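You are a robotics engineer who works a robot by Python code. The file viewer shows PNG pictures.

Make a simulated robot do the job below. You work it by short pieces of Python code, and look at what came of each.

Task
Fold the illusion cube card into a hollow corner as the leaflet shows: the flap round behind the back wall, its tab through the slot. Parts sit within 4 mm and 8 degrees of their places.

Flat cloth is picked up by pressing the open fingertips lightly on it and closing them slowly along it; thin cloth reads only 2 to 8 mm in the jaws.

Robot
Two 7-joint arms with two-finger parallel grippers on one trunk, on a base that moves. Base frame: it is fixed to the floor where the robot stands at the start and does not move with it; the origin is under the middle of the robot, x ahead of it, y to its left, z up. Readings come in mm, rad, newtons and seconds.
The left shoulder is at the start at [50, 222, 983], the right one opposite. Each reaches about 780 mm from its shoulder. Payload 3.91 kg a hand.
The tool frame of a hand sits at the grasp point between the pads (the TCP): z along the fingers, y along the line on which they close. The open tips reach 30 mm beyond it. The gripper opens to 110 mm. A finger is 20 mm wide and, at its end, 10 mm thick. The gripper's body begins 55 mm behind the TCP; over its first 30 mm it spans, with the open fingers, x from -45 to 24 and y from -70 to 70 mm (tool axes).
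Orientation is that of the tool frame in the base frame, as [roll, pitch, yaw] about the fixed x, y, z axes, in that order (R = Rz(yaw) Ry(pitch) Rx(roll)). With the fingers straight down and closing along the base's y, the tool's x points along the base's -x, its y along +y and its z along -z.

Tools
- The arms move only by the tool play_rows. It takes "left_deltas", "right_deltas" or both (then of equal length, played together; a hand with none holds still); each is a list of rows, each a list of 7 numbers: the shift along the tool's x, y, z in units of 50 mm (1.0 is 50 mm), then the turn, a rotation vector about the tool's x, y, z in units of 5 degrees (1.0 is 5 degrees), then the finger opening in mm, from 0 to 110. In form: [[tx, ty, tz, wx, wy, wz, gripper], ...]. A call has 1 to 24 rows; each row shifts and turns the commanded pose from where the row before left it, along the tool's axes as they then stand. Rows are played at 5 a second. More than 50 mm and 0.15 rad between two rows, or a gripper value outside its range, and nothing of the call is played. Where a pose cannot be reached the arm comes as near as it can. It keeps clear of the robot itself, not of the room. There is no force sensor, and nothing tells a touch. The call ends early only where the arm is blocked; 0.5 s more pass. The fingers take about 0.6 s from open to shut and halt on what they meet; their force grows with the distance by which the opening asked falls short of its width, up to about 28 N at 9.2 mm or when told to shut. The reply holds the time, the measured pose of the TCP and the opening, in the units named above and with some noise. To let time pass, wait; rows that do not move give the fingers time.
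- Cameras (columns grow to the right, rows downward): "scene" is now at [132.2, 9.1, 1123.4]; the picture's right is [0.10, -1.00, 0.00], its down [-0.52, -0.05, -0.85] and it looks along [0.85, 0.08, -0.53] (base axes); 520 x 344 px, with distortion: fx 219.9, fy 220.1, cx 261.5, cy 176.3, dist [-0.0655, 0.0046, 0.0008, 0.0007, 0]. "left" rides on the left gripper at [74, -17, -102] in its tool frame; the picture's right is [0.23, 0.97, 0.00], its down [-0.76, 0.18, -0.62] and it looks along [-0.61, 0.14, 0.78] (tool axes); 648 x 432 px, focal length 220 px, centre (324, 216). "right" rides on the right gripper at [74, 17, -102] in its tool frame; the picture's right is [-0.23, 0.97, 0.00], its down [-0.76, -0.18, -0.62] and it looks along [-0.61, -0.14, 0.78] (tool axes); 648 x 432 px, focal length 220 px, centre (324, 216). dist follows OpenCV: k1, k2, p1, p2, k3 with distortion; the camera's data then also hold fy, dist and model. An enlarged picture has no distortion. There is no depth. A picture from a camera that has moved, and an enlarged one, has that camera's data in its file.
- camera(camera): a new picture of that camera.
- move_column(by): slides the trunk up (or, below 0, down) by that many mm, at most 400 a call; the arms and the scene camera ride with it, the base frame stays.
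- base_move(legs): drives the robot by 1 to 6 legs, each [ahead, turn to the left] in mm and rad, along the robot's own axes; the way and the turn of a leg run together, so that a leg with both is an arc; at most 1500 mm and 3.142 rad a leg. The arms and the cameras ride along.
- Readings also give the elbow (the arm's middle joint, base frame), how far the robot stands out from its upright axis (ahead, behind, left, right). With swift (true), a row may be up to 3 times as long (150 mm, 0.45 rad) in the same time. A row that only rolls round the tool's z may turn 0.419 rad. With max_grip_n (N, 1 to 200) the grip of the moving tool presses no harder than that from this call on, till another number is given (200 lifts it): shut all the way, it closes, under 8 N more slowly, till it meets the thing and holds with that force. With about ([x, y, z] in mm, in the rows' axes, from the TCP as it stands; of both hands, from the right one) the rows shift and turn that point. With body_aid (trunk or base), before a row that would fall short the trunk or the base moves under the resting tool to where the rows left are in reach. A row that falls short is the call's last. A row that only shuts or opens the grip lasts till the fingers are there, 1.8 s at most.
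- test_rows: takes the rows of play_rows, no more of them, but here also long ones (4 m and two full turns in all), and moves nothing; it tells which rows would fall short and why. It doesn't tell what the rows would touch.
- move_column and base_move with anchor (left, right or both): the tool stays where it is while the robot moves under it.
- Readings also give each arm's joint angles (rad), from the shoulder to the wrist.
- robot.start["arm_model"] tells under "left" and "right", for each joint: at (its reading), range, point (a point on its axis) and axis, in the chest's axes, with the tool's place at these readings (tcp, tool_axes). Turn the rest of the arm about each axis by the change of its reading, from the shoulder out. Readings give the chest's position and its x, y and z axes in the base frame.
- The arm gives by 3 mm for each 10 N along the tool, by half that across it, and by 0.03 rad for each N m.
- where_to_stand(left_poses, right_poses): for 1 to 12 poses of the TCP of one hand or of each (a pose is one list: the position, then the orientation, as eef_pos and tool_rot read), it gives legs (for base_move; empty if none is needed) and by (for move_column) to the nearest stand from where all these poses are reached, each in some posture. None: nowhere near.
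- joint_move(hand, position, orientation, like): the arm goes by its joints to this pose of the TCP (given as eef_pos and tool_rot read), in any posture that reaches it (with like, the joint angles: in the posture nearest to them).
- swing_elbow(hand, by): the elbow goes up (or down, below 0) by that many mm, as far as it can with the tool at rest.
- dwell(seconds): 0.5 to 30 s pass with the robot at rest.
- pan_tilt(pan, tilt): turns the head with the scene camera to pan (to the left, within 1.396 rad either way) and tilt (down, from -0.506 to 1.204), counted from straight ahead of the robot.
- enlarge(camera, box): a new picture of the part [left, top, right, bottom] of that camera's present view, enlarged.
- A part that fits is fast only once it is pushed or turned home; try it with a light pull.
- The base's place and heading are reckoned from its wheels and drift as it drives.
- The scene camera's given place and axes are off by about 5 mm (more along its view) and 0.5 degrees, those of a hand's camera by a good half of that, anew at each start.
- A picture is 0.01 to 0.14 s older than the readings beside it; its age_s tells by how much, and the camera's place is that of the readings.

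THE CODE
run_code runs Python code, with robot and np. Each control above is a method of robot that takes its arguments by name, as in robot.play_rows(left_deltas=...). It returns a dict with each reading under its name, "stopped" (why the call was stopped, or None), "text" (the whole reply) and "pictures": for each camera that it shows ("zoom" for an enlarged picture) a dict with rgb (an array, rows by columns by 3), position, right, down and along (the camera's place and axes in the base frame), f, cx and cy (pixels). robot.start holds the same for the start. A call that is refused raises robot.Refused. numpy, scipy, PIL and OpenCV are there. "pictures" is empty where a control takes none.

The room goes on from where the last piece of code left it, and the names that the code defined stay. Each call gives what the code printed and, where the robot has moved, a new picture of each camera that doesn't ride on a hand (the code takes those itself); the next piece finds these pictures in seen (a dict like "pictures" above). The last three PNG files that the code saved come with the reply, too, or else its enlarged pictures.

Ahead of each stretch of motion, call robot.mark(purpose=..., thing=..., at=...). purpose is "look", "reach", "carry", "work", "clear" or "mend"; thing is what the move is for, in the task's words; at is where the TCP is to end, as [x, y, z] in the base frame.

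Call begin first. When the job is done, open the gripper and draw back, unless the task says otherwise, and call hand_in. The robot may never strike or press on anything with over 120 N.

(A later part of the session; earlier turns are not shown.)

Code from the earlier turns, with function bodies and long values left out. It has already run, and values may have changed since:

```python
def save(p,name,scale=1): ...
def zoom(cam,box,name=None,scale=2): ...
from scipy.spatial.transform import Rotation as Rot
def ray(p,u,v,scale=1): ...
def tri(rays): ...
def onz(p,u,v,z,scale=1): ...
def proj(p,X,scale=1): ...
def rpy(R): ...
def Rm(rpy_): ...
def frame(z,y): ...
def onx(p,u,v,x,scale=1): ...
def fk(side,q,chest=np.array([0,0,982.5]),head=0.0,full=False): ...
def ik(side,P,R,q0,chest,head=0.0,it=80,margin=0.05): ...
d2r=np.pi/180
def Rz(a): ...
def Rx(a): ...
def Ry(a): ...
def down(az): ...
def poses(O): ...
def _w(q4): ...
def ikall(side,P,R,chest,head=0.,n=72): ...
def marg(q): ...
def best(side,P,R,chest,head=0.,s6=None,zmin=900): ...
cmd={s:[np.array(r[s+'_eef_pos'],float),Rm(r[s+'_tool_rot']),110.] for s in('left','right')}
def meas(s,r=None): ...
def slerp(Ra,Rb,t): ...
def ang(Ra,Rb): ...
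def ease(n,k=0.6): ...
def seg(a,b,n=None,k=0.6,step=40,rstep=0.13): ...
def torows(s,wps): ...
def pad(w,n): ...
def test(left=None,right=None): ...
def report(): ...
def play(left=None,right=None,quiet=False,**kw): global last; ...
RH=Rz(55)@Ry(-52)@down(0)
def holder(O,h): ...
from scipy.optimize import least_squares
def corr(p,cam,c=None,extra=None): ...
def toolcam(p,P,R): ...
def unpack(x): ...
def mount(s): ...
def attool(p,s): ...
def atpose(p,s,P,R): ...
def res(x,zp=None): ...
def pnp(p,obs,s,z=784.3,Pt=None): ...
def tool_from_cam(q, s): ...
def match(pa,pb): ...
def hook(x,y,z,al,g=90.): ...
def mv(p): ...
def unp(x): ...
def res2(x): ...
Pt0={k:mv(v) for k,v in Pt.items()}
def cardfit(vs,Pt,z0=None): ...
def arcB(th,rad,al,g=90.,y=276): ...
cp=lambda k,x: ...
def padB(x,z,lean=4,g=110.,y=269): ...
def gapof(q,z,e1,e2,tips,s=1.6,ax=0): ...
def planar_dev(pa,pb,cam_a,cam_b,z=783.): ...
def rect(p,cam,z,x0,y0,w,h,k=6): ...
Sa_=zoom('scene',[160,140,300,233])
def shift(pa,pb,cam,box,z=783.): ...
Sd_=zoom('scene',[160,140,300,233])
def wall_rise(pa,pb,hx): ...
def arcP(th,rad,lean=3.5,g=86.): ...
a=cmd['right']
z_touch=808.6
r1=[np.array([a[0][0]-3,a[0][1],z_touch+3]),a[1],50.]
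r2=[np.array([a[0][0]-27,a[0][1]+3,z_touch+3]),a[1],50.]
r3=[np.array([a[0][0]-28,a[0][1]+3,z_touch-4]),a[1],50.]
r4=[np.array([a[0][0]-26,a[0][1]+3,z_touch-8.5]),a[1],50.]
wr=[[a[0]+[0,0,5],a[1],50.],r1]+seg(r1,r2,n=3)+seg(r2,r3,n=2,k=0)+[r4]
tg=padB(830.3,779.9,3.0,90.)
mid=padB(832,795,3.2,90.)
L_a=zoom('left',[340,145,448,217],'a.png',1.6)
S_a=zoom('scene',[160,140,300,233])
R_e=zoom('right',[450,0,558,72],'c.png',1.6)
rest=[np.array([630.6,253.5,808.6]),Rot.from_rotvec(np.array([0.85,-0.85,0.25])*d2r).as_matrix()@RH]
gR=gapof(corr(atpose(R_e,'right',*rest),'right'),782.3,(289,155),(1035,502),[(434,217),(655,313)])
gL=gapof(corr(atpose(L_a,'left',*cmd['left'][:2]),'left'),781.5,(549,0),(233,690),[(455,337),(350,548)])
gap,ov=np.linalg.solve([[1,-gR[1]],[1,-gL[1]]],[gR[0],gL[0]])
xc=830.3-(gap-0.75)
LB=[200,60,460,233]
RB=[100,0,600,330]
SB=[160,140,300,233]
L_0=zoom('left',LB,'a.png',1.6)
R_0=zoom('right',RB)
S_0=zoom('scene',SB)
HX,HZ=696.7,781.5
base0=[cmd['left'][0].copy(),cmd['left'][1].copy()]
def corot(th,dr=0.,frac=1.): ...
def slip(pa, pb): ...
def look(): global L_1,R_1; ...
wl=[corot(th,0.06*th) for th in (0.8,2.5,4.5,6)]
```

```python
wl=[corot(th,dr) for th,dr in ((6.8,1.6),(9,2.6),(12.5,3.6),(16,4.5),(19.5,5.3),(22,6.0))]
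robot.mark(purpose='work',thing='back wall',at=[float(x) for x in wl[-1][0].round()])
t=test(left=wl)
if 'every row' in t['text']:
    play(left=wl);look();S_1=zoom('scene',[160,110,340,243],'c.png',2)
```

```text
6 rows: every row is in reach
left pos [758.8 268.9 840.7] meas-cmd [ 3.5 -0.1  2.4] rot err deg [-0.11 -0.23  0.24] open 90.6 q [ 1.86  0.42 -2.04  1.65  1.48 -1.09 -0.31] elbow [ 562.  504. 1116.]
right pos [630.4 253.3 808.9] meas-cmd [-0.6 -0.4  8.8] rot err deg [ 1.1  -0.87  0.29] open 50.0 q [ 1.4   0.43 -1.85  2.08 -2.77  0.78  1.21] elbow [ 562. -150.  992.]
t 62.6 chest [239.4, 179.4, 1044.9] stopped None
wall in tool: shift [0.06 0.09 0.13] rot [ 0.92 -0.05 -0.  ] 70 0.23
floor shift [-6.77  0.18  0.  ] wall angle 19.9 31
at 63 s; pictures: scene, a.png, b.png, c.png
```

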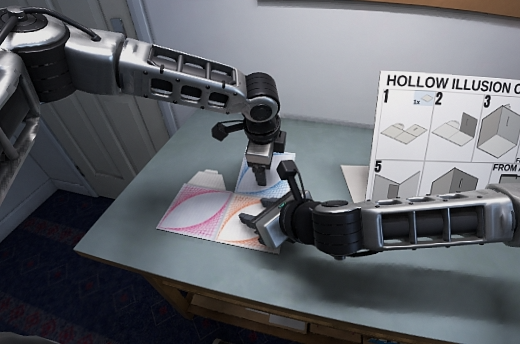

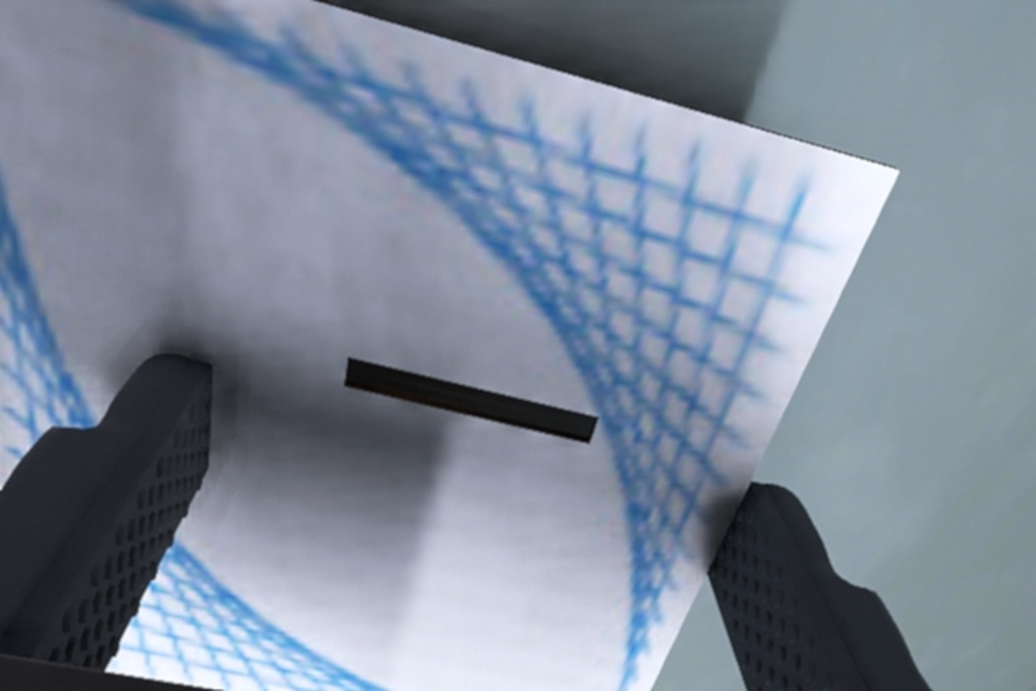

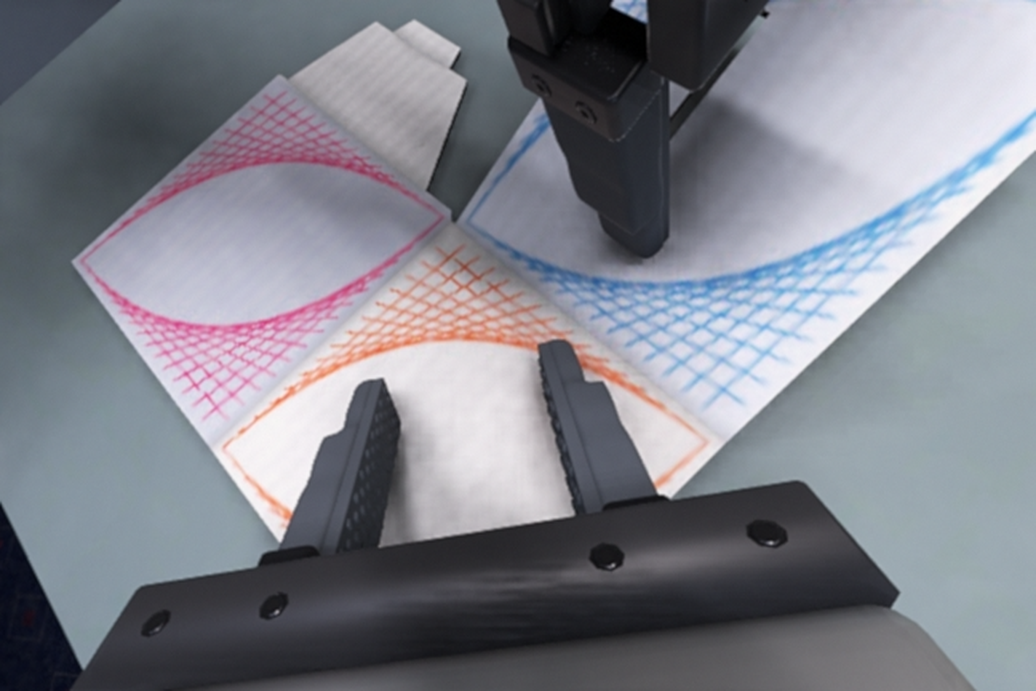

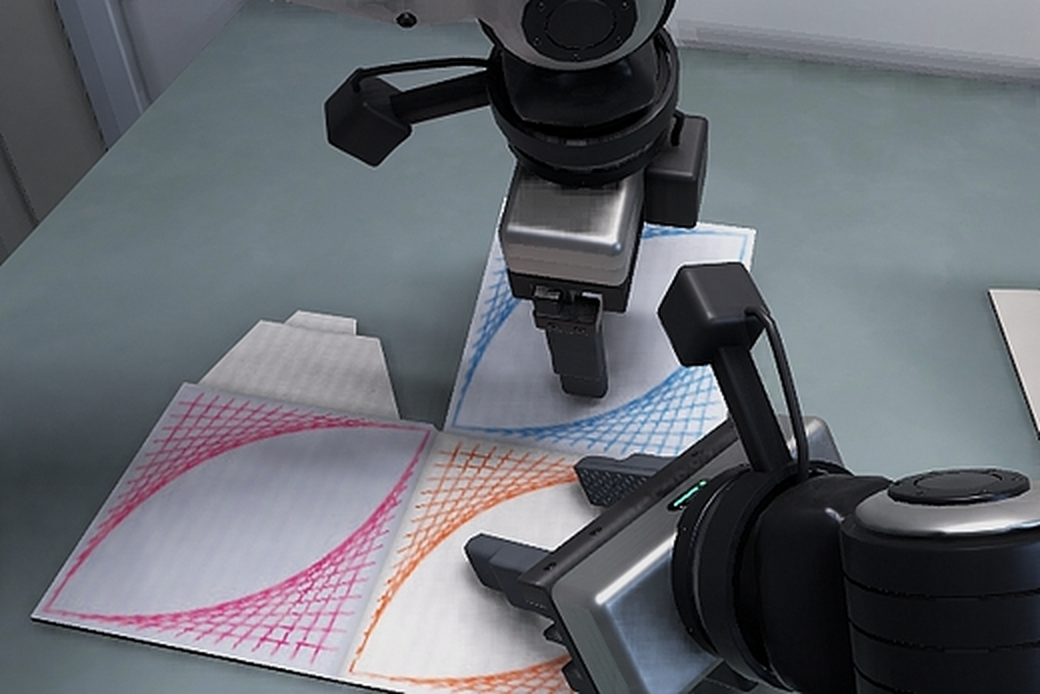

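```python
HX=689.9
P,R_,_=cmd['left'];tip=P+R_@[0,45,30];r0=np.hypot(tip[0]-HX,tip[2]-HZ);t0=np.degrees(np.arctan2(tip[2]-HZ,tip[0]-HX));print(r0,t0)
wl=[]
for th in (22,25,28.5,32,36,40,44,47.5,50):
    d_=th-t0;rad=r0-0.13*min(d_,15)-0.05*max(d_-15,0);lean=-19-min(d_,12)
    wl.append(arcP(th,rad,lean,90.))
robot.mark(purpose='work',thing='back wall',at=[float(x) for x in wl[-1][0].round()])
t=test(left=wl)
if 'every row' in t['text']:
    play(left=wl);L_1=zoom('left',[130,30,520,290],'a.png',1.6);R_1=zoom('right',RB,'b.png',1.6);S_1=zoom('scene',[160,110,340,243],'c.png',2)
```

```text
125.40441084886011 20.104791169550158
9 rows: every row is in reach
left pos [718.  269.9 880.8] meas-cmd [3.2 0.9 2.8] rot err deg [-0.17 -1.12  0.13] open 91.3 q [ 2.01  0.49 -2.07  1.99  1.22 -1.12  0.04] elbow [ 540.  528. 1150.]
right pos [630.3 253.1 808.9] meas-cmd [-0.7 -0.6  8.8] rot err deg [ 1.1  -0.87  0.29] open 50.0 q [ 1.41  0.43 -1.85  2.09 -2.76  0.79  1.21] elbow [ 563. -149.  993.]
t 64.7 chest [239.0, 178.6, 1042.2] stopped None
at 65 s; pictures: scene, a.png, b.png, c.png
```

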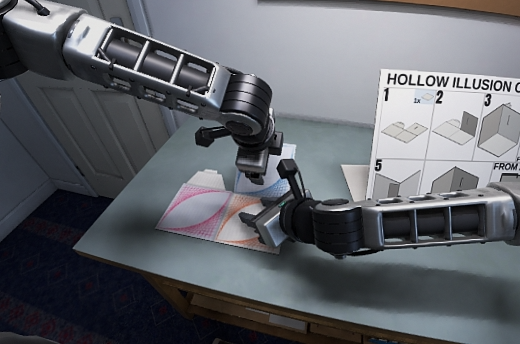

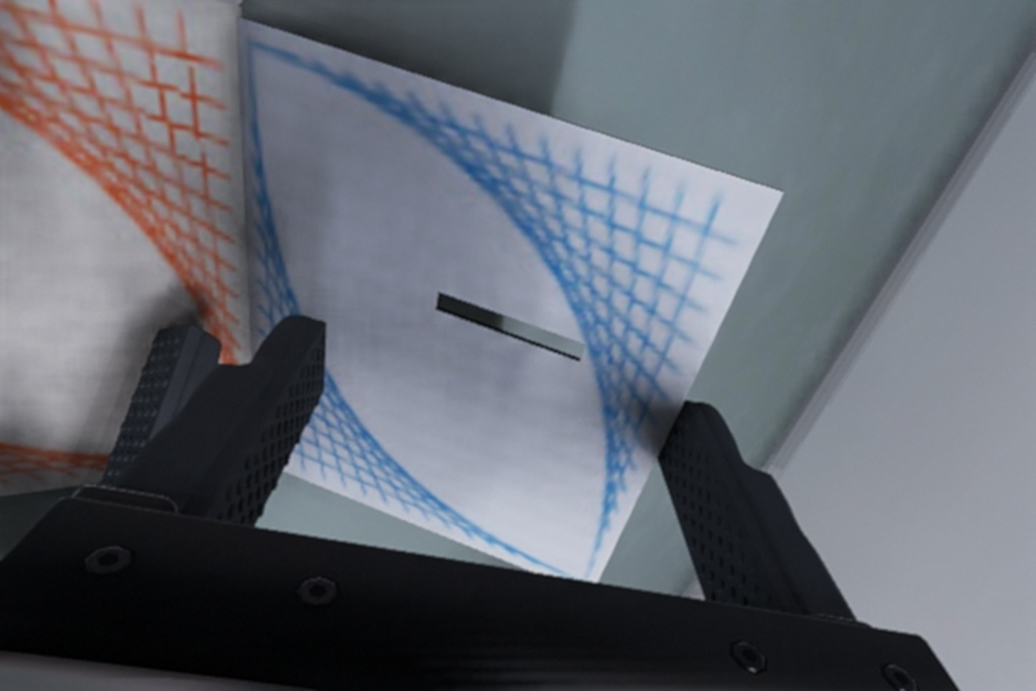

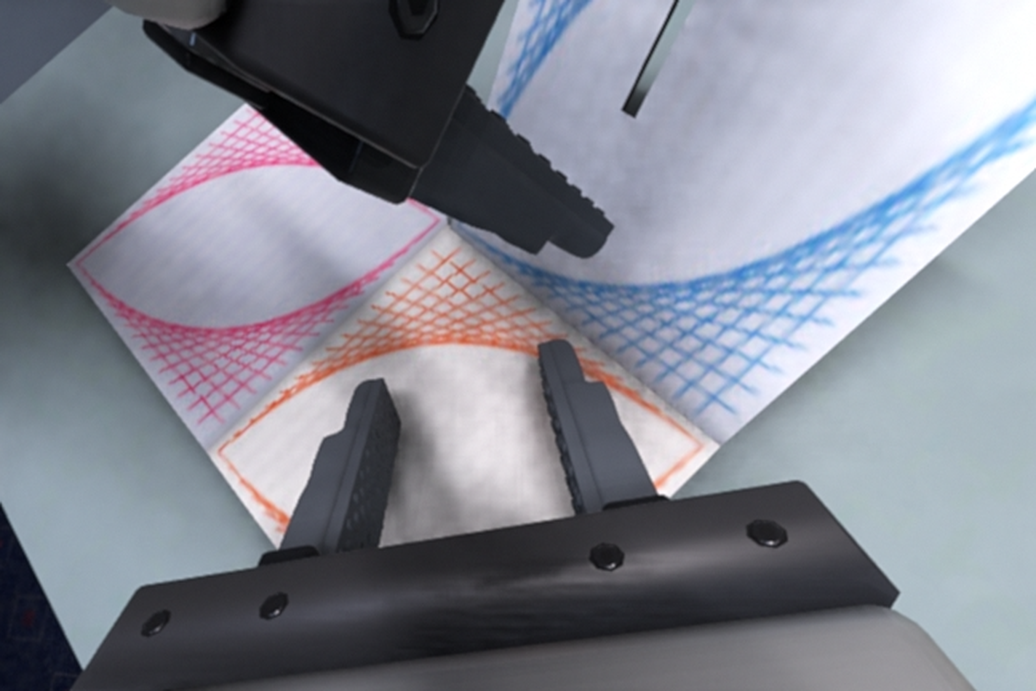

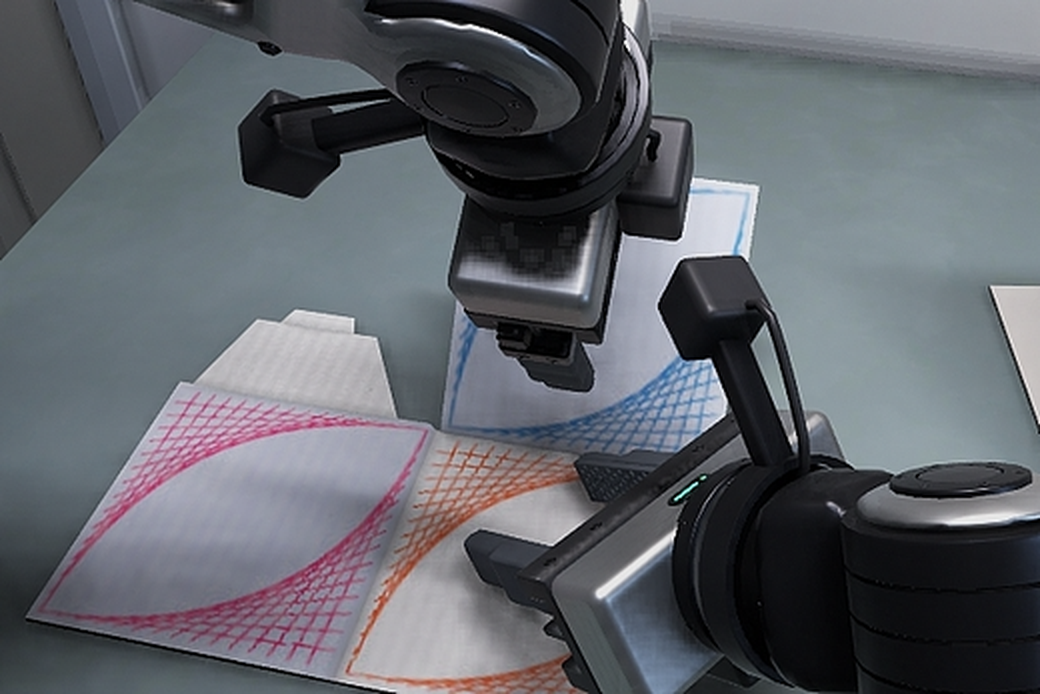

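```python
rr=r0-0.13*15-0.05*14.9
w1=arcP(50,rr+3,-31,90.);w2=arcP(49.5,rr+8,-29,90.);tg=padB(HX+126,780+92,0,90.)
wl=[w1,w2]+seg(w2,tg,n=6,k=0.6)
r_=cmd['right'];r5=[np.array([r_[0][0]-0.5,r_[0][1],804.0]),r_[1],50.]
robot.mark(purpose='reach',thing='back wall',at=[float(x) for x in tg[0].round()])
play(left=wl,right=pad([r_],3)+seg(r_,r5,n=3))
L_1=zoom('left',[130,30,520,290],'a.png',1.6);R_1=zoom('right',RB,'b.png',1.6);S_1=zoom('scene',[160,110,340,243],'c.png',2)
```

```text
left pos [770.9 269.4 903.6] meas-cmd [0.  0.4 1.6] rot err deg [ 0.06 -0.03 -0.27] open 89.5 q [ 1.87  0.3  -1.91  1.23  1.92 -1.44 -0.72] elbow [ 570.  471. 1120.]
right pos [630.1 252.6 809.5] meas-cmd [-0.4 -1.1  5.5] rot err deg [ 0.59 -0.6   0.08] open 50.0 q [ 1.41  0.44 -1.85  2.09 -2.75  0.79  1.21] elbow [ 563. -151.  988.]
t 66.7 chest [239.7, 179.6, 1044.2] stopped None
at 67 s; pictures: scene, a.png, b.png, c.png
```

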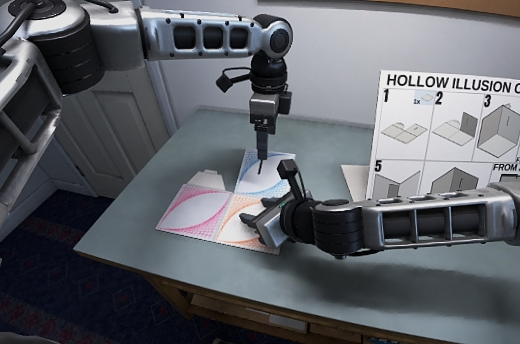

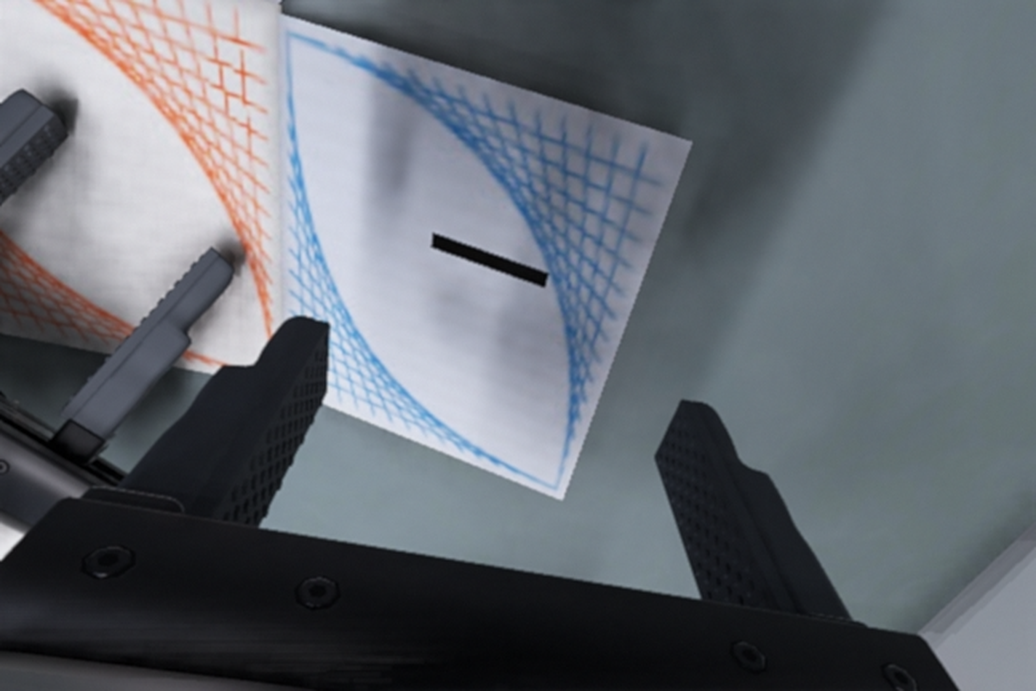

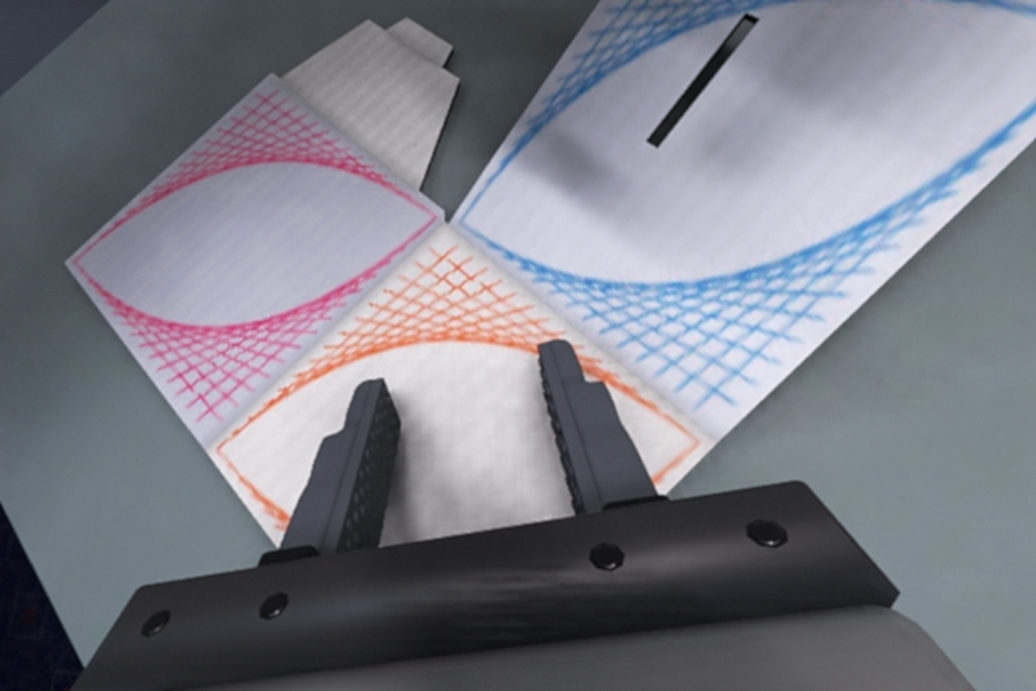

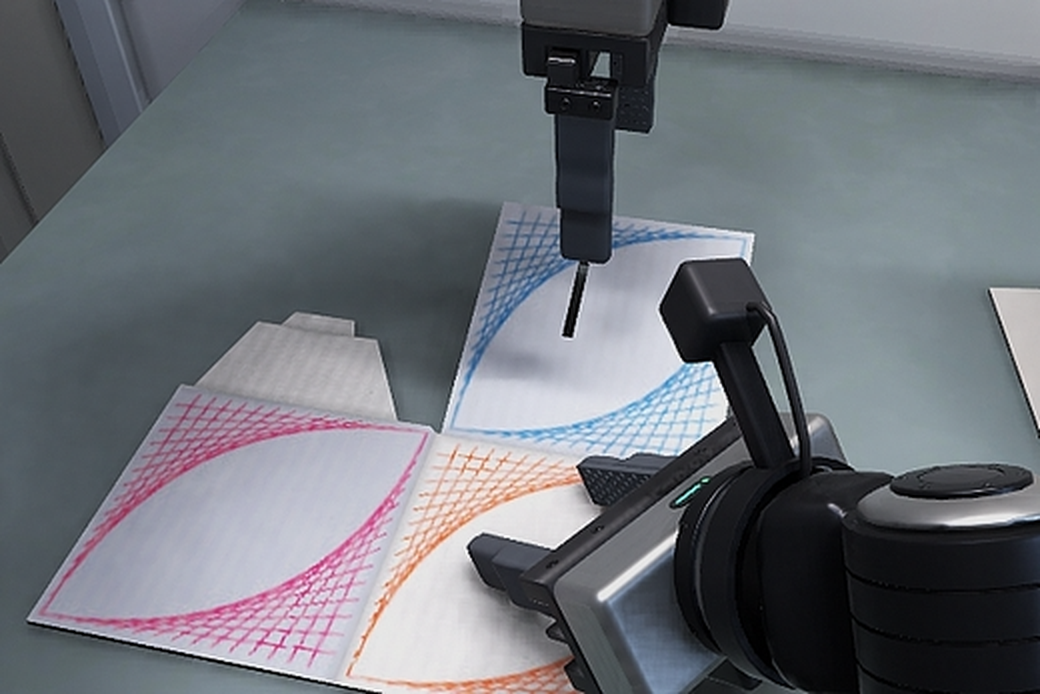

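```python
Oc=np.array([777.2,331.0]);SC=0.992
CM={k:SC*(Rz(0.5)[:2,:2]@(v-Oc)) for k,v in Pt0.items()}
print({k:v.round(1).tolist() for k,v in CM.items()})
PAN={'b':'back','sl':'back','sN':'side','sF':'side','fr':'side','fe':'flap','tr':'flap','te':'tab','fN':'floor','hb':'floor','hs':'floor'}
TH=3.0;UF=3.6;UT=53.2
def cpt(panel,u,v,w,x):
    # w: 0 printed face, -TH back face. x=(ox,oy,oz,yaw,back,side,flap,tab,hinge depth)
    hd=x[8];p=np.array([u,v,w],float)
    def rot(p,Rr,c): return Rr@(p-c)+c
    if panel=='tab': p=rot(p,Ry(-x[7]),np.array([UT,0,-hd]))
    if panel in('tab','flap'): p=rot(p,Ry(-x[6]),np.array([UF,0,-hd]))
    if panel in('tab','flap','side'): p=rot(p,Rx(x[5]),np.array([0,0,-hd]))
    if panel=='back': p=rot(p,Ry(-x[4]),np.array([0,0,-hd]))
    return Rz(x[3])@p+x[:3]
def kp(k,x):
    w=-TH if k.endswith('_') else 0;k=k.rstrip('_');return cpt(PAN.get(k[:2],'back'),*CM[k],w,x)
X=np.array([688,331,783,-0.3,20,0,0,0,1.5])
def fit(vs,free,x=None,show=True):
    x=(X if x is None else x).copy();nv=len(vs)
    def f(y):
        xx=x.copy();xx[free]=y[:len(free)];E=y[len(free):].reshape(nv,6);o=[]
        for (c,p,s,obs),e in zip(vs,E):
            o.append(((proj(corr(p,c,None,e),[kp(k,xx) for k in obs],s)-np.array(list(obs.values())))/1.5).ravel())
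            o.append(e/([1.5,1.5,1.5,.15,.15,.15] if c=='scene' else [.8,.8,.8,.15,.15,.15]))
        return np.concatenate(o)
    so=least_squares(f,np.r_[x[free],np.zeros(6*nv)]);x[free]=so.x[:len(free)]
    if show: print('x',x.round(2),'rms',np.sqrt(np.mean(so.fun**2)).round(2),'view shifts',so.x[len(free):].reshape(nv,6)[:,:3].round(1).tolist())
    return x
rest=[np.array([630.3,253.2,808.8]),Rot.from_rotvec(np.array([0.55,-0.58,0.08])*d2r).as_matrix()@RH]
vs=[('left',atpose(L_1,'left',*cmd['left'][:2]),1.6,{'bFL':(692,141),'bFR':(563,499),'bNL':(281,14),'slnL':(434,233),'slnR':(431,246),'slfL':(548,273),'slfR':(544,287)}),
('right',atpose(R_1,'right',*rest),1.6,{'sNL':(64,263),'sFL':(273,73),'feL':(367,19),'feR':(460,78),'teL':(407,18),'teR':(454,49),'frR':(420,191),'slnL':(646,141),'slnR':(657,147),'slfL':(747,13),'slfR':(760,19)}),
('scene',S_1,2,{'sNL':(26,620),'sFL':(180,384),'feL':(257,321),'feR':(378,339),'bFL':(503,202),'bFR':(754,234),'frR':(398,419)})]
X=fit(vs,[0,1,2,3,4])
```

```text
{'bFL': [129.1, -0.9], 'bFR': [129.0, -128.2], 'bNL': [1.0, -1.3], 'fNR': [-129.4, -128.1], 'feL': [53.0, 111.5], 'feR': [53.1, 48.3], 'frL': [4.4, 122.6], 'frR': [3.4, 20.4], 'hb': [-0.6, -127.9], 'hs': [-128.6, -0.3], 'sFL': [3.7, 129.3], 'sFR': [3.3, 4.5], 'sNL': [-129.1, 129.1], 'slfL': [99.9, -46.2], 'slfR': [99.9, -51.0], 'slnL': [58.7, -46.3], 'slnR': [58.9, -50.9], 'teL': [63.9, 95.8], 'teR': [63.8, 63.9], 'trL': [53.3, 99.4], 'trR': [53.3, 59.9]}
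x [6.8683e+02 3.3107e+02 7.8284e+02 1.4000e-01 1.9920e+01 0.0000e+00
 0.0000e+00 0.0000e+00 1.5000e+00] rms 0.57 view shifts [[-0.1, 0.4, -0.8], [0.1, 0.2, 0.4], [0.2, 0.6, 1.5]]
at 67 s; pictures: none, as the robot has not moved
```

```python
np.set_printoptions(suppress=True)
HX,HZ=X[0],781.4
def pushB(th,d,phi,g,y=275):
    c,s=np.cos(th*d2r),np.sin(th*d2r)
    if th+phi<90:
        E=np.array([129*c+1.5*s,129*s-1.5*c]);t=E-d*np.array([np.sin(phi*d2r),np.cos(phi*d2r)])
    else: t=np.array([(129-d)*c+1.5*s,(129-d)*s-1.5*c])
    return padB(HX+t[0],HZ+t[1],phi,g,y)
a=cmd['right']
r1=[np.array([a[0][0]-2,a[0][1],z_touch+3]),a[1],50.];r2=[np.array([a[0][0]-27,a[0][1]+6,z_touch+3]),a[1],50.];r3=[np.array([a[0][0]-28,a[0][1]+6,z_touch-4.5]),a[1],50.]
wr=[[a[0]+[0,0,5],a[1],50.],r1]+seg(r1,r2,n=2)+seg(r2,r3,n=2,k=0)
p0=pushB(20,14,0,90.);p0[0]=p0[0]+[5,0,0]
wl=seg(cmd['left'],p0,n=6,k=0.7)
robot.mark(purpose='reach',thing='back wall',at=[float(x) for x in p0[0].round()])
ths=[20,23,28,35,43,52,61,70,79,88,96,104,110,115,118,118.5,118.5]
w2=[pushB(th,np.interp(th,[20,80],[14,20]),np.interp(th,[55,118],[0,22]),np.interp(th,[35,75],[90,48])) for th in ths]
t=test(left=wl+w2,right=wr)
if 'every row' in t['text']:
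    play(left=wl,right=wr)
    robot.mark(purpose='work',thing='back wall',at=[float(x) for x in w2[-1][0].round()])
    play(left=w2)
    L_1=zoom('left',[100,0,560,310],'a.png',1.6);R_1=robot.camera(camera='right')['pictures']['right'];save(R_1,'b.png',1.6);S_1=zoom('scene',[140,110,340,263],'c.png',2)
```

```text
23 rows: every row is in reach
left pos [768.5 273.  839.1] meas-cmd [-0.1 -2.  -1. ] rot err deg [ 0.06 -0.21 -0.16] open 89.5 q [ 1.78  0.31 -1.97  1.27  1.87 -1.32 -0.7 ] elbow [ 575.  475. 1097.]
right pos [602.7 261.3 809.1] meas-cmd [0.2 1.6 5. ] rot err deg [ 0.54 -0.57  0.14] open 50.0 q [ 1.39  0.4  -1.85  2.16 -2.8   0.9   1.26] elbow [ 568. -140.  983.]
t 68.5 chest [240.8, 179.1, 1042.3] stopped None
left pos [624.6 274.1 915.2] meas-cmd [-0.5 -0.9  0.5] rot err deg [-0.17  0.04 -0.16] open 47.8 q [ 1.92  0.47 -1.88  1.64  2.22 -1.59 -0.5 ] elbow [ 549.  521. 1130.]
right pos [602.7 261.3 809.1] meas-cmd [0.2 1.6 5. ] rot err deg [ 0.58 -0.51  0.23] open 50.0 q [ 1.38  0.4  -1.85  2.16 -2.8   0.9   1.26] elbow [ 564. -140.  984.]
t 72.0 chest [239.2, 178.5, 1043.5] stopped None
at 72 s; pictures: scene, a.png, b.png, c.png
```

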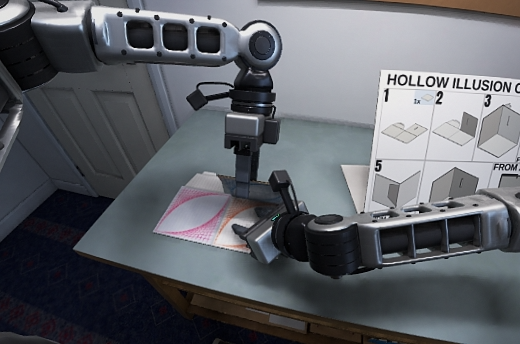

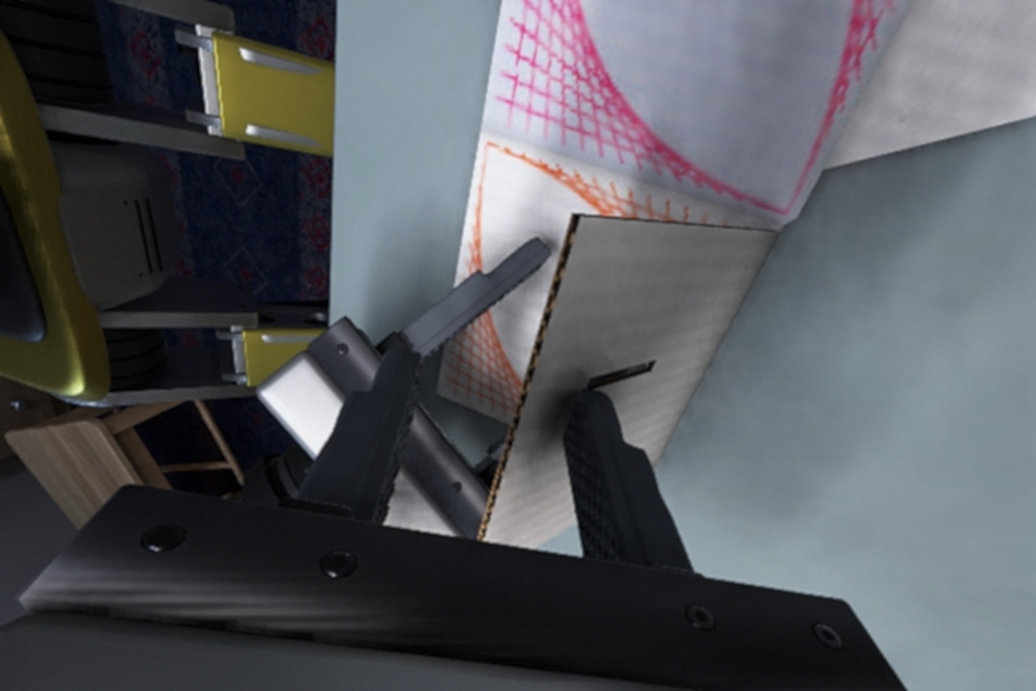

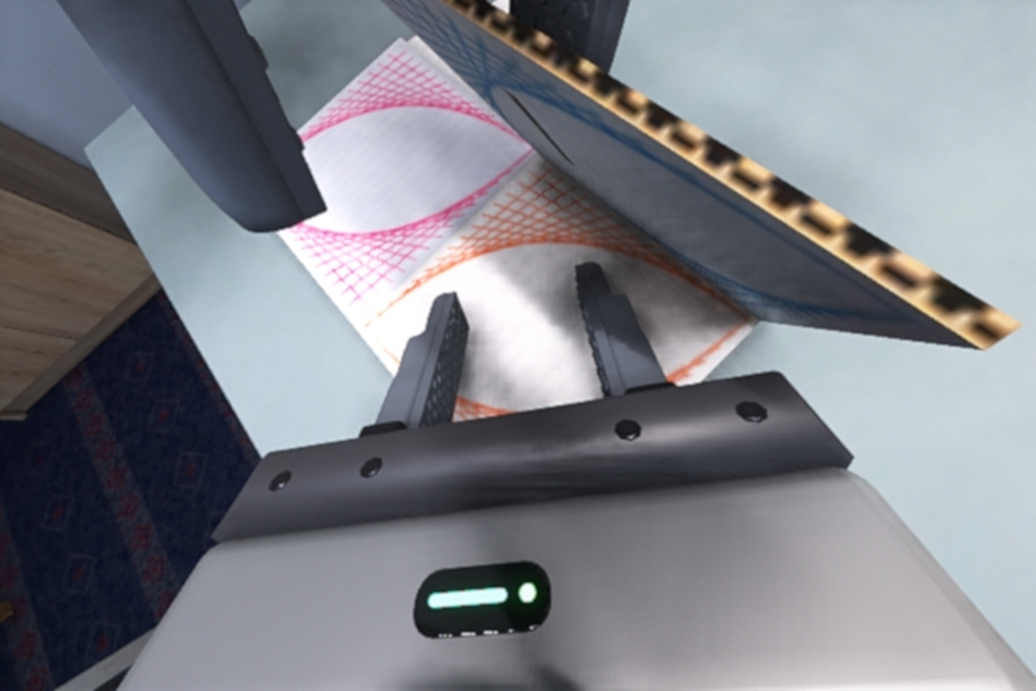

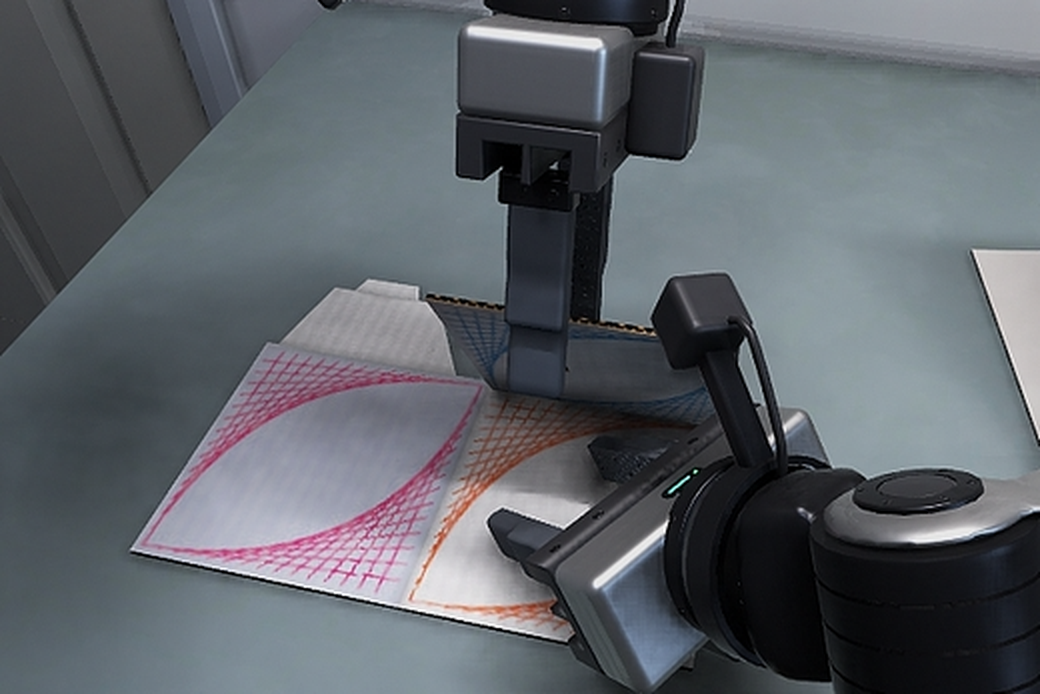

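```python
rest=[np.array([602.5,260.3,808.8]),Rot.from_rotvec(np.array([0.56,-0.55,0.15])*d2r).as_matrix()@RH]
vs=[('left',atpose(L_1,'left',*cmd['left'][:2]),1.6,{'bFL':(572,213),'bFL_':(580,214),'frR':(822,170),'slnL_':(656,360),'slnR_':(653,369)}),
('right',atpose(R_1,'right',*rest),1.6,{'bFR':(984,349),'bFR_':(1021,324),'sFL':(399,38)}),
('scene',S_1,2,{'sNL':(130,550),'sFL':(267,342),'feL':(334,288),'teL':(367,279),'teR':(418,287),'bFL':(426,301)})]
X[4]=118;X=fit(vs,[0,1,2,3,4,8])
w3=[pushB(th,20,np.interp(th,[75,118],[0,22]),48.) for th in (116,110,102,94,87,82,79)]
robot.mark(purpose='clear',thing='back wall',at=[float(x) for x in w3[-1][0].round()])
play(left=w3)
L_1=zoom('left',[100,0,560,310],'a.png',1.6);R_1=robot.camera(camera='right')['pictures']['right'];save(R_1,'b.png',1.6);S_1=zoom('scene',[140,110,340,263],'c.png',2)
```

```text
x [678.82 332.23 784.05   0.39 114.28   0.     0.     0.     2.78] rms 0.61 view shifts [[0.2, 0.9, 0.1], [-0.8, -0.0, 0.5], [-0.0, 0.1, 0.3]]
left pos [689.2 275.6 919.4] meas-cmd [-0.1  0.6  0.8] rot err deg [-0.11 -0.06 -0.05] open 47.8 q [ 1.98  0.46 -1.9   1.63  1.96 -1.43 -0.5 ] elbow [ 542.  516. 1143.]
right pos [602.8 261.2 809.1] meas-cmd [0.3 1.5 5. ] rot err deg [ 0.58 -0.51  0.23] open 50.0 q [ 1.38  0.4  -1.85  2.16 -2.8   0.9   1.26] elbow [ 566. -140.  985.]
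t 73.9 chest [239.3, 178.1, 1042.2] stopped None
at 74 s; pictures: scene, a.png, b.png, c.png
```

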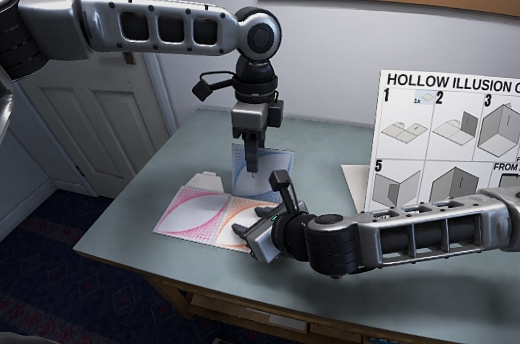

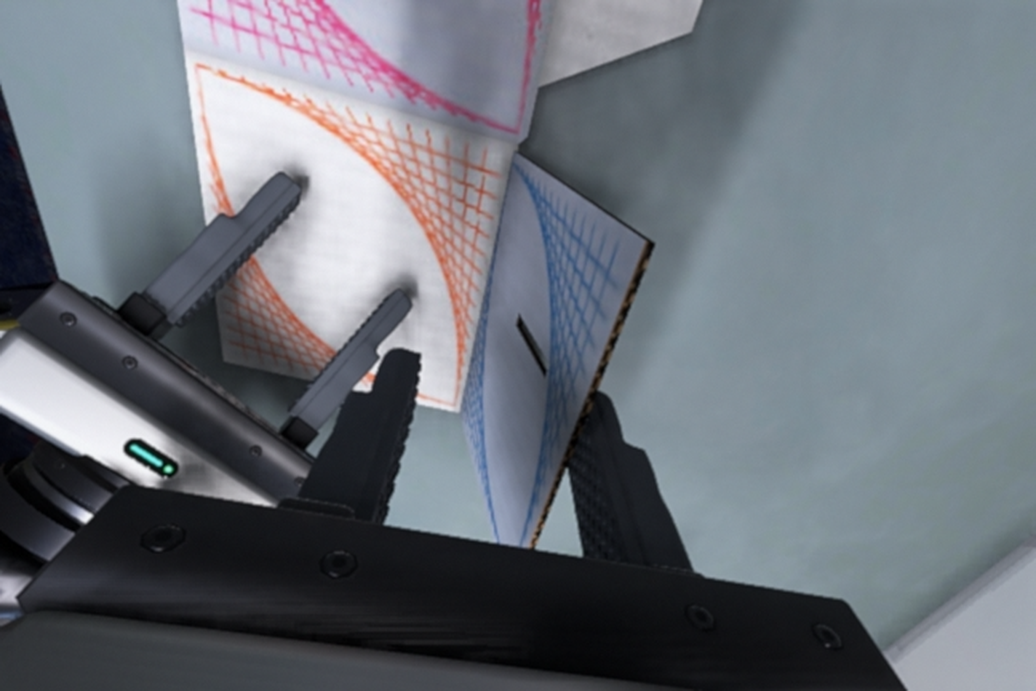

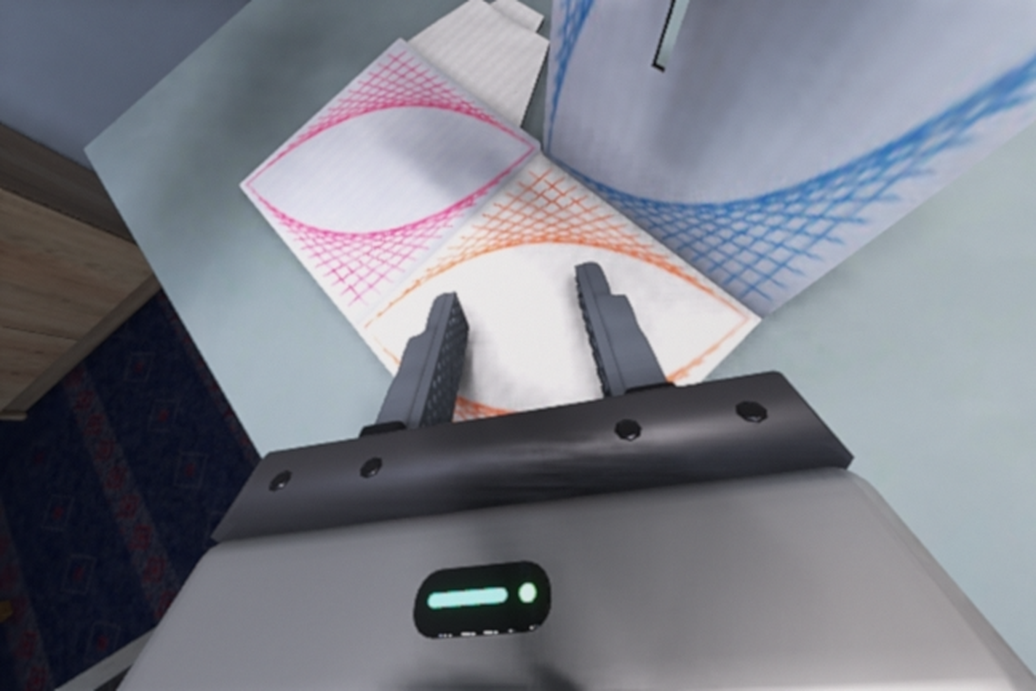

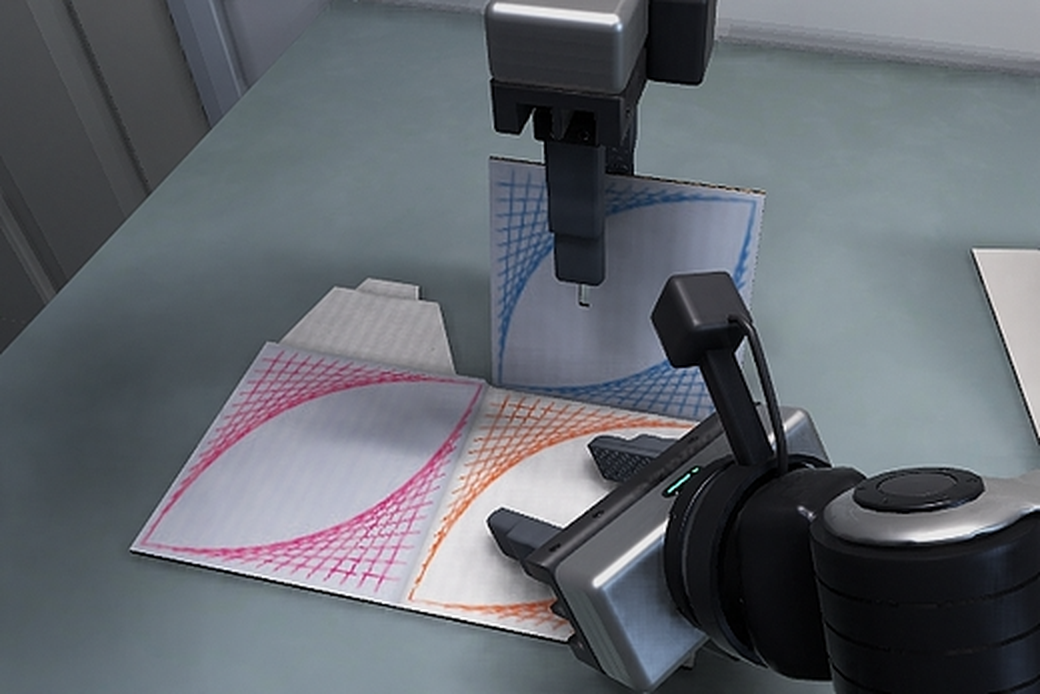

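```python
vs=[('left',atpose(L_1,'left',*cmd['left'][:2]),1.6,{'bFL':(648,240),'bFL_':(656,242),'frR':(538,87),'feR':(692,31),'slnL':(521,315),'fNR':(223,361)}),
('right',atpose(R_1,'right',*rest),1.6,{'sNL':(239,184),'sFL':(399,38),'frR':(521,127),'feR':(548,39),'slnL':(652,65),'slnR':(663,72)}),
('scene',S_1,2,{'sNL':(130,550),'sFL':(267,342),'feL':(334,288),'teL':(367,279),'teR':(418,287),'bFL':(490,158),'bFR':(767,192),'frR':(455,373)})]
X[4]=78;X=fit(vs,[0,1,2,3,4,8])
P,R_,g=cmd['left'];print('outer top edge in tool',R_.T@(cpt('back',129,-56,-3,X)-P),g/2)
Lz=zoom('left',[310,140,418,212],'a.png',1.6)
```

```text
x [678.81 331.69 783.86   0.15  75.37   0.     0.     0.     1.84] rms 0.63 view shifts [[-0.1, 0.4, -0.1], [-0.2, 0.2, -0.0], [-0.7, 0.3, 1.6]]
outer top edge in tool [ 0.78140878 23.80081547 11.21044152] 24.0
at 74 s; pictures: a.png
```

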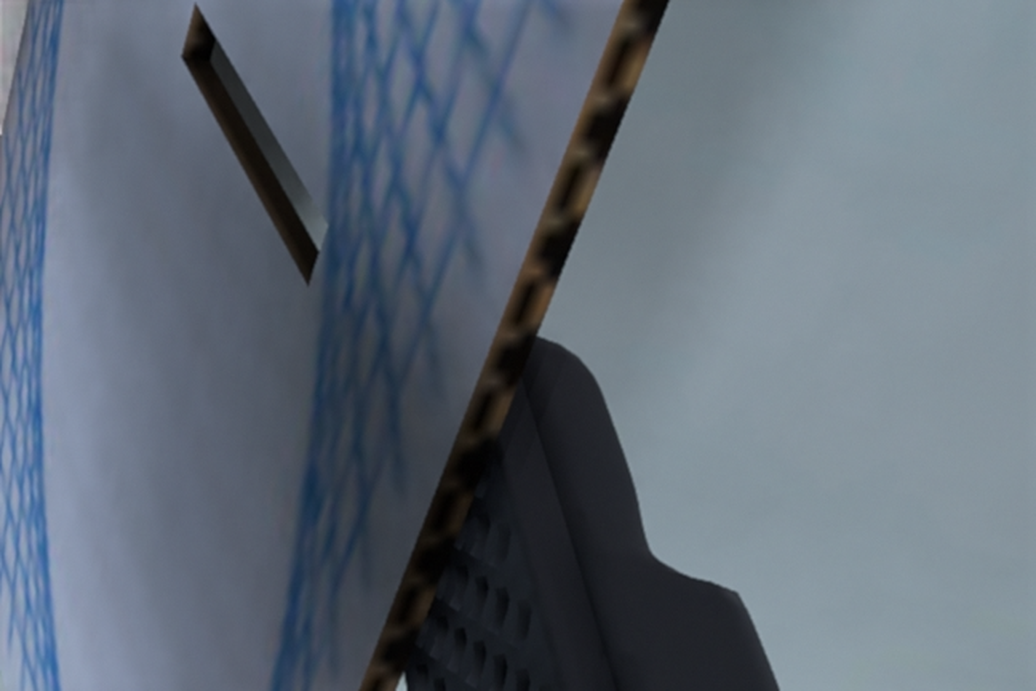

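```python
HX=678.8;HZ=781.8
w4=[pushB(th,20,0,g) for th,g in ((72,56),(67,66),(62,76),(57,86),(52,95),(48,102),(46,105))]
robot.mark(purpose='clear',thing='back wall',at=[float(x) for x in w4[-1][0].round()])
play(left=w4)
L_1=zoom('left',[100,0,560,310],'a.png',1.6);R_1=robot.camera(camera='right')['pictures']['right'];save(R_1,'b.png',1.6);S_1=zoom('scene',[140,110,340,263],'c.png',2)
```

```text
left pos [717.1 274.  884.5] meas-cmd [ 0.1 -1.   0.9] rot err deg [-0.06  0.03 -0.05] open 104.8 q [ 1.91  0.42 -1.95  1.55  1.89 -1.36 -0.54] elbow [ 555.  509. 1131.]
right pos [602.6 261.3 809.1] meas-cmd [0.1 1.6 5. ] rot err deg [ 0.58 -0.51  0.12] open 50.0 q [ 1.38  0.4  -1.85  2.16 -2.81  0.9   1.26] elbow [ 567. -138.  985.]
t 75.7 chest [240.2, 178.9, 1043.9] stopped None
at 76 s; pictures: scene, a.png, b.png, c.png
```

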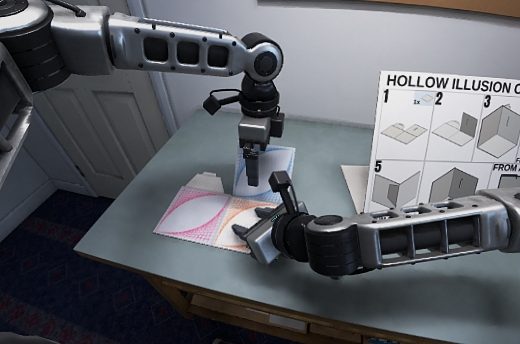

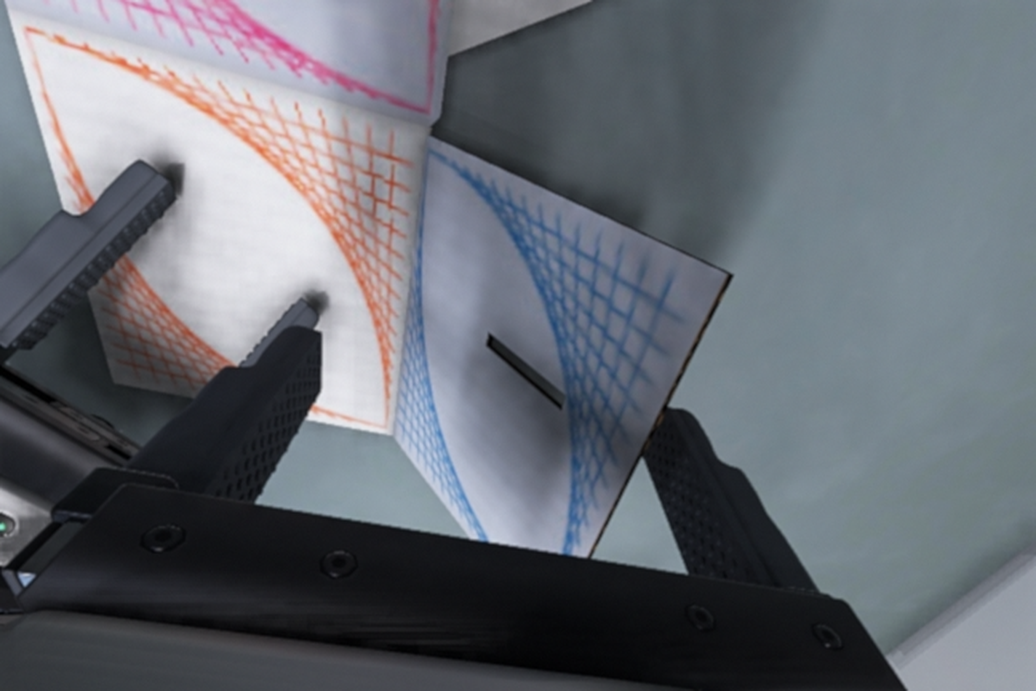

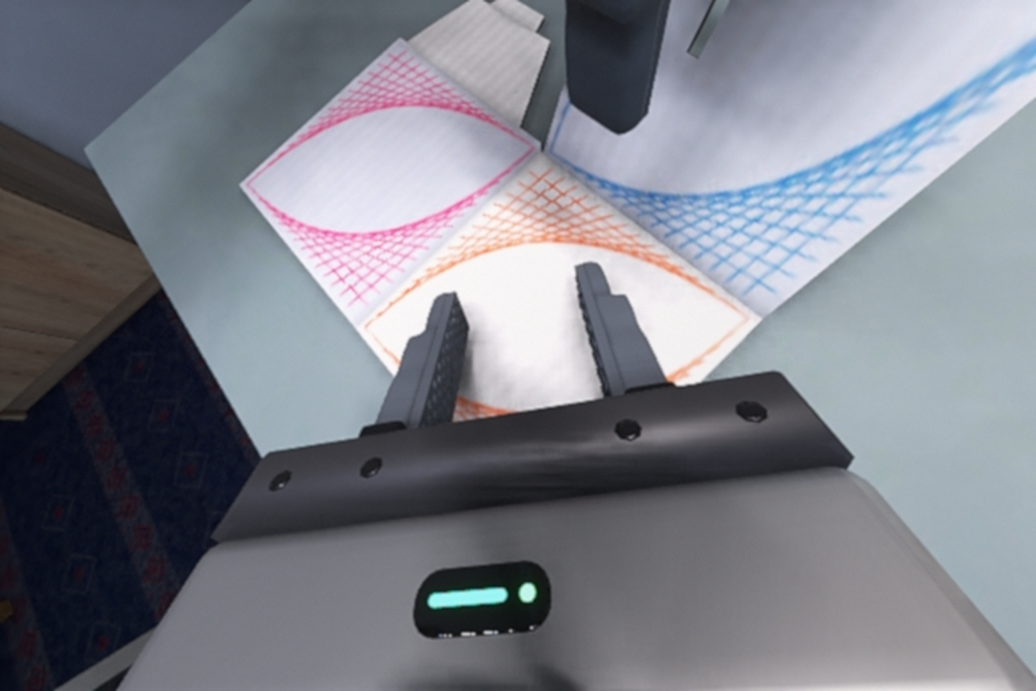

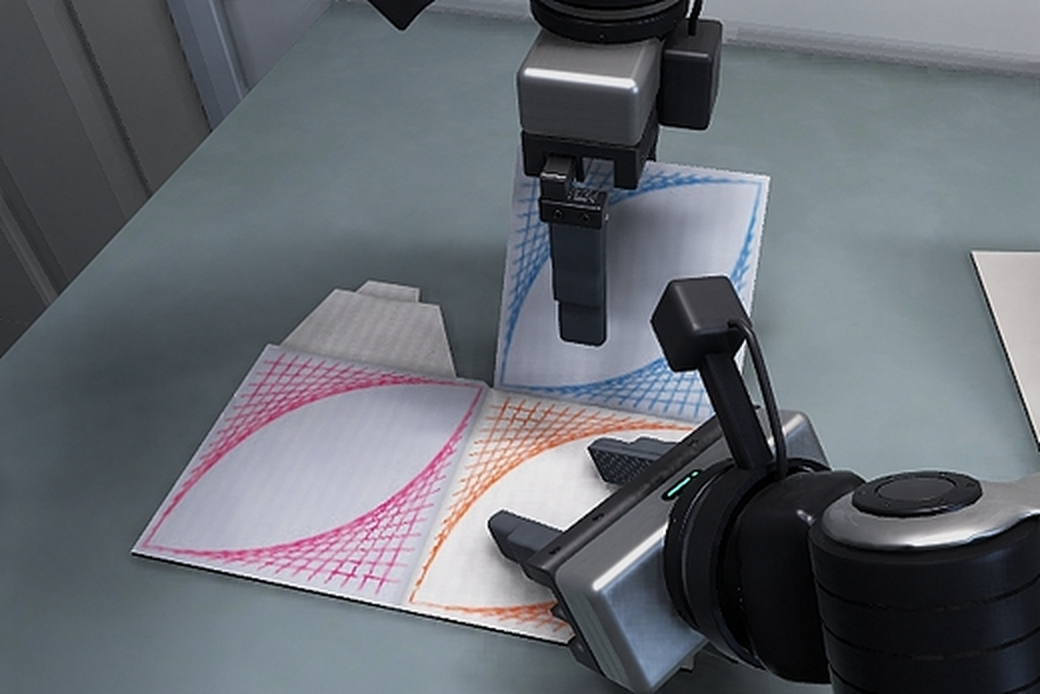

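```python
vs=[('left',atpose(L_1,'left',*cmd['left'][:2]),1.6,{'bFL':(728,273),'bFL_':(733,275),'frR':(448,57),'slnL':(490,334),'slnR':(486,345),'fNR':(114,383)}),
('right',atpose(R_1,'right',*rest),1.6,{'sNL':(239,184),'sFL':(399,38),'frR':(521,127),'feR':(548,39),'slnL':(687,52),'slnR':(698,58)}),
('scene',S_1,2,{'sNL':(131,551),'sFL':(268,344),'feL':(335,290),'teL':(368,281),'teR':(418,289),'bFR':(771,177),'frR':(456,376)})]
X[4]=50;X=fit(vs,[0,1,2,3,4,8])
P,R_,g=cmd['left'];print('outer top edge in tool',R_.T@(cpt('back',129,-56,-3,X)-P),g/2)
```

```text
x [679.31 331.67 783.23   0.14  55.26   0.     0.     0.     2.3 ] rms 0.63 view shifts [[-0.2, 0.7, -0.6], [-0.2, 0.1, 0.6], [0.0, 0.2, 1.7]]
outer top edge in tool [ 0.84643899 36.53751478 -2.98130556] 52.5
at 76 s; pictures: none, as the robot has not moved
```

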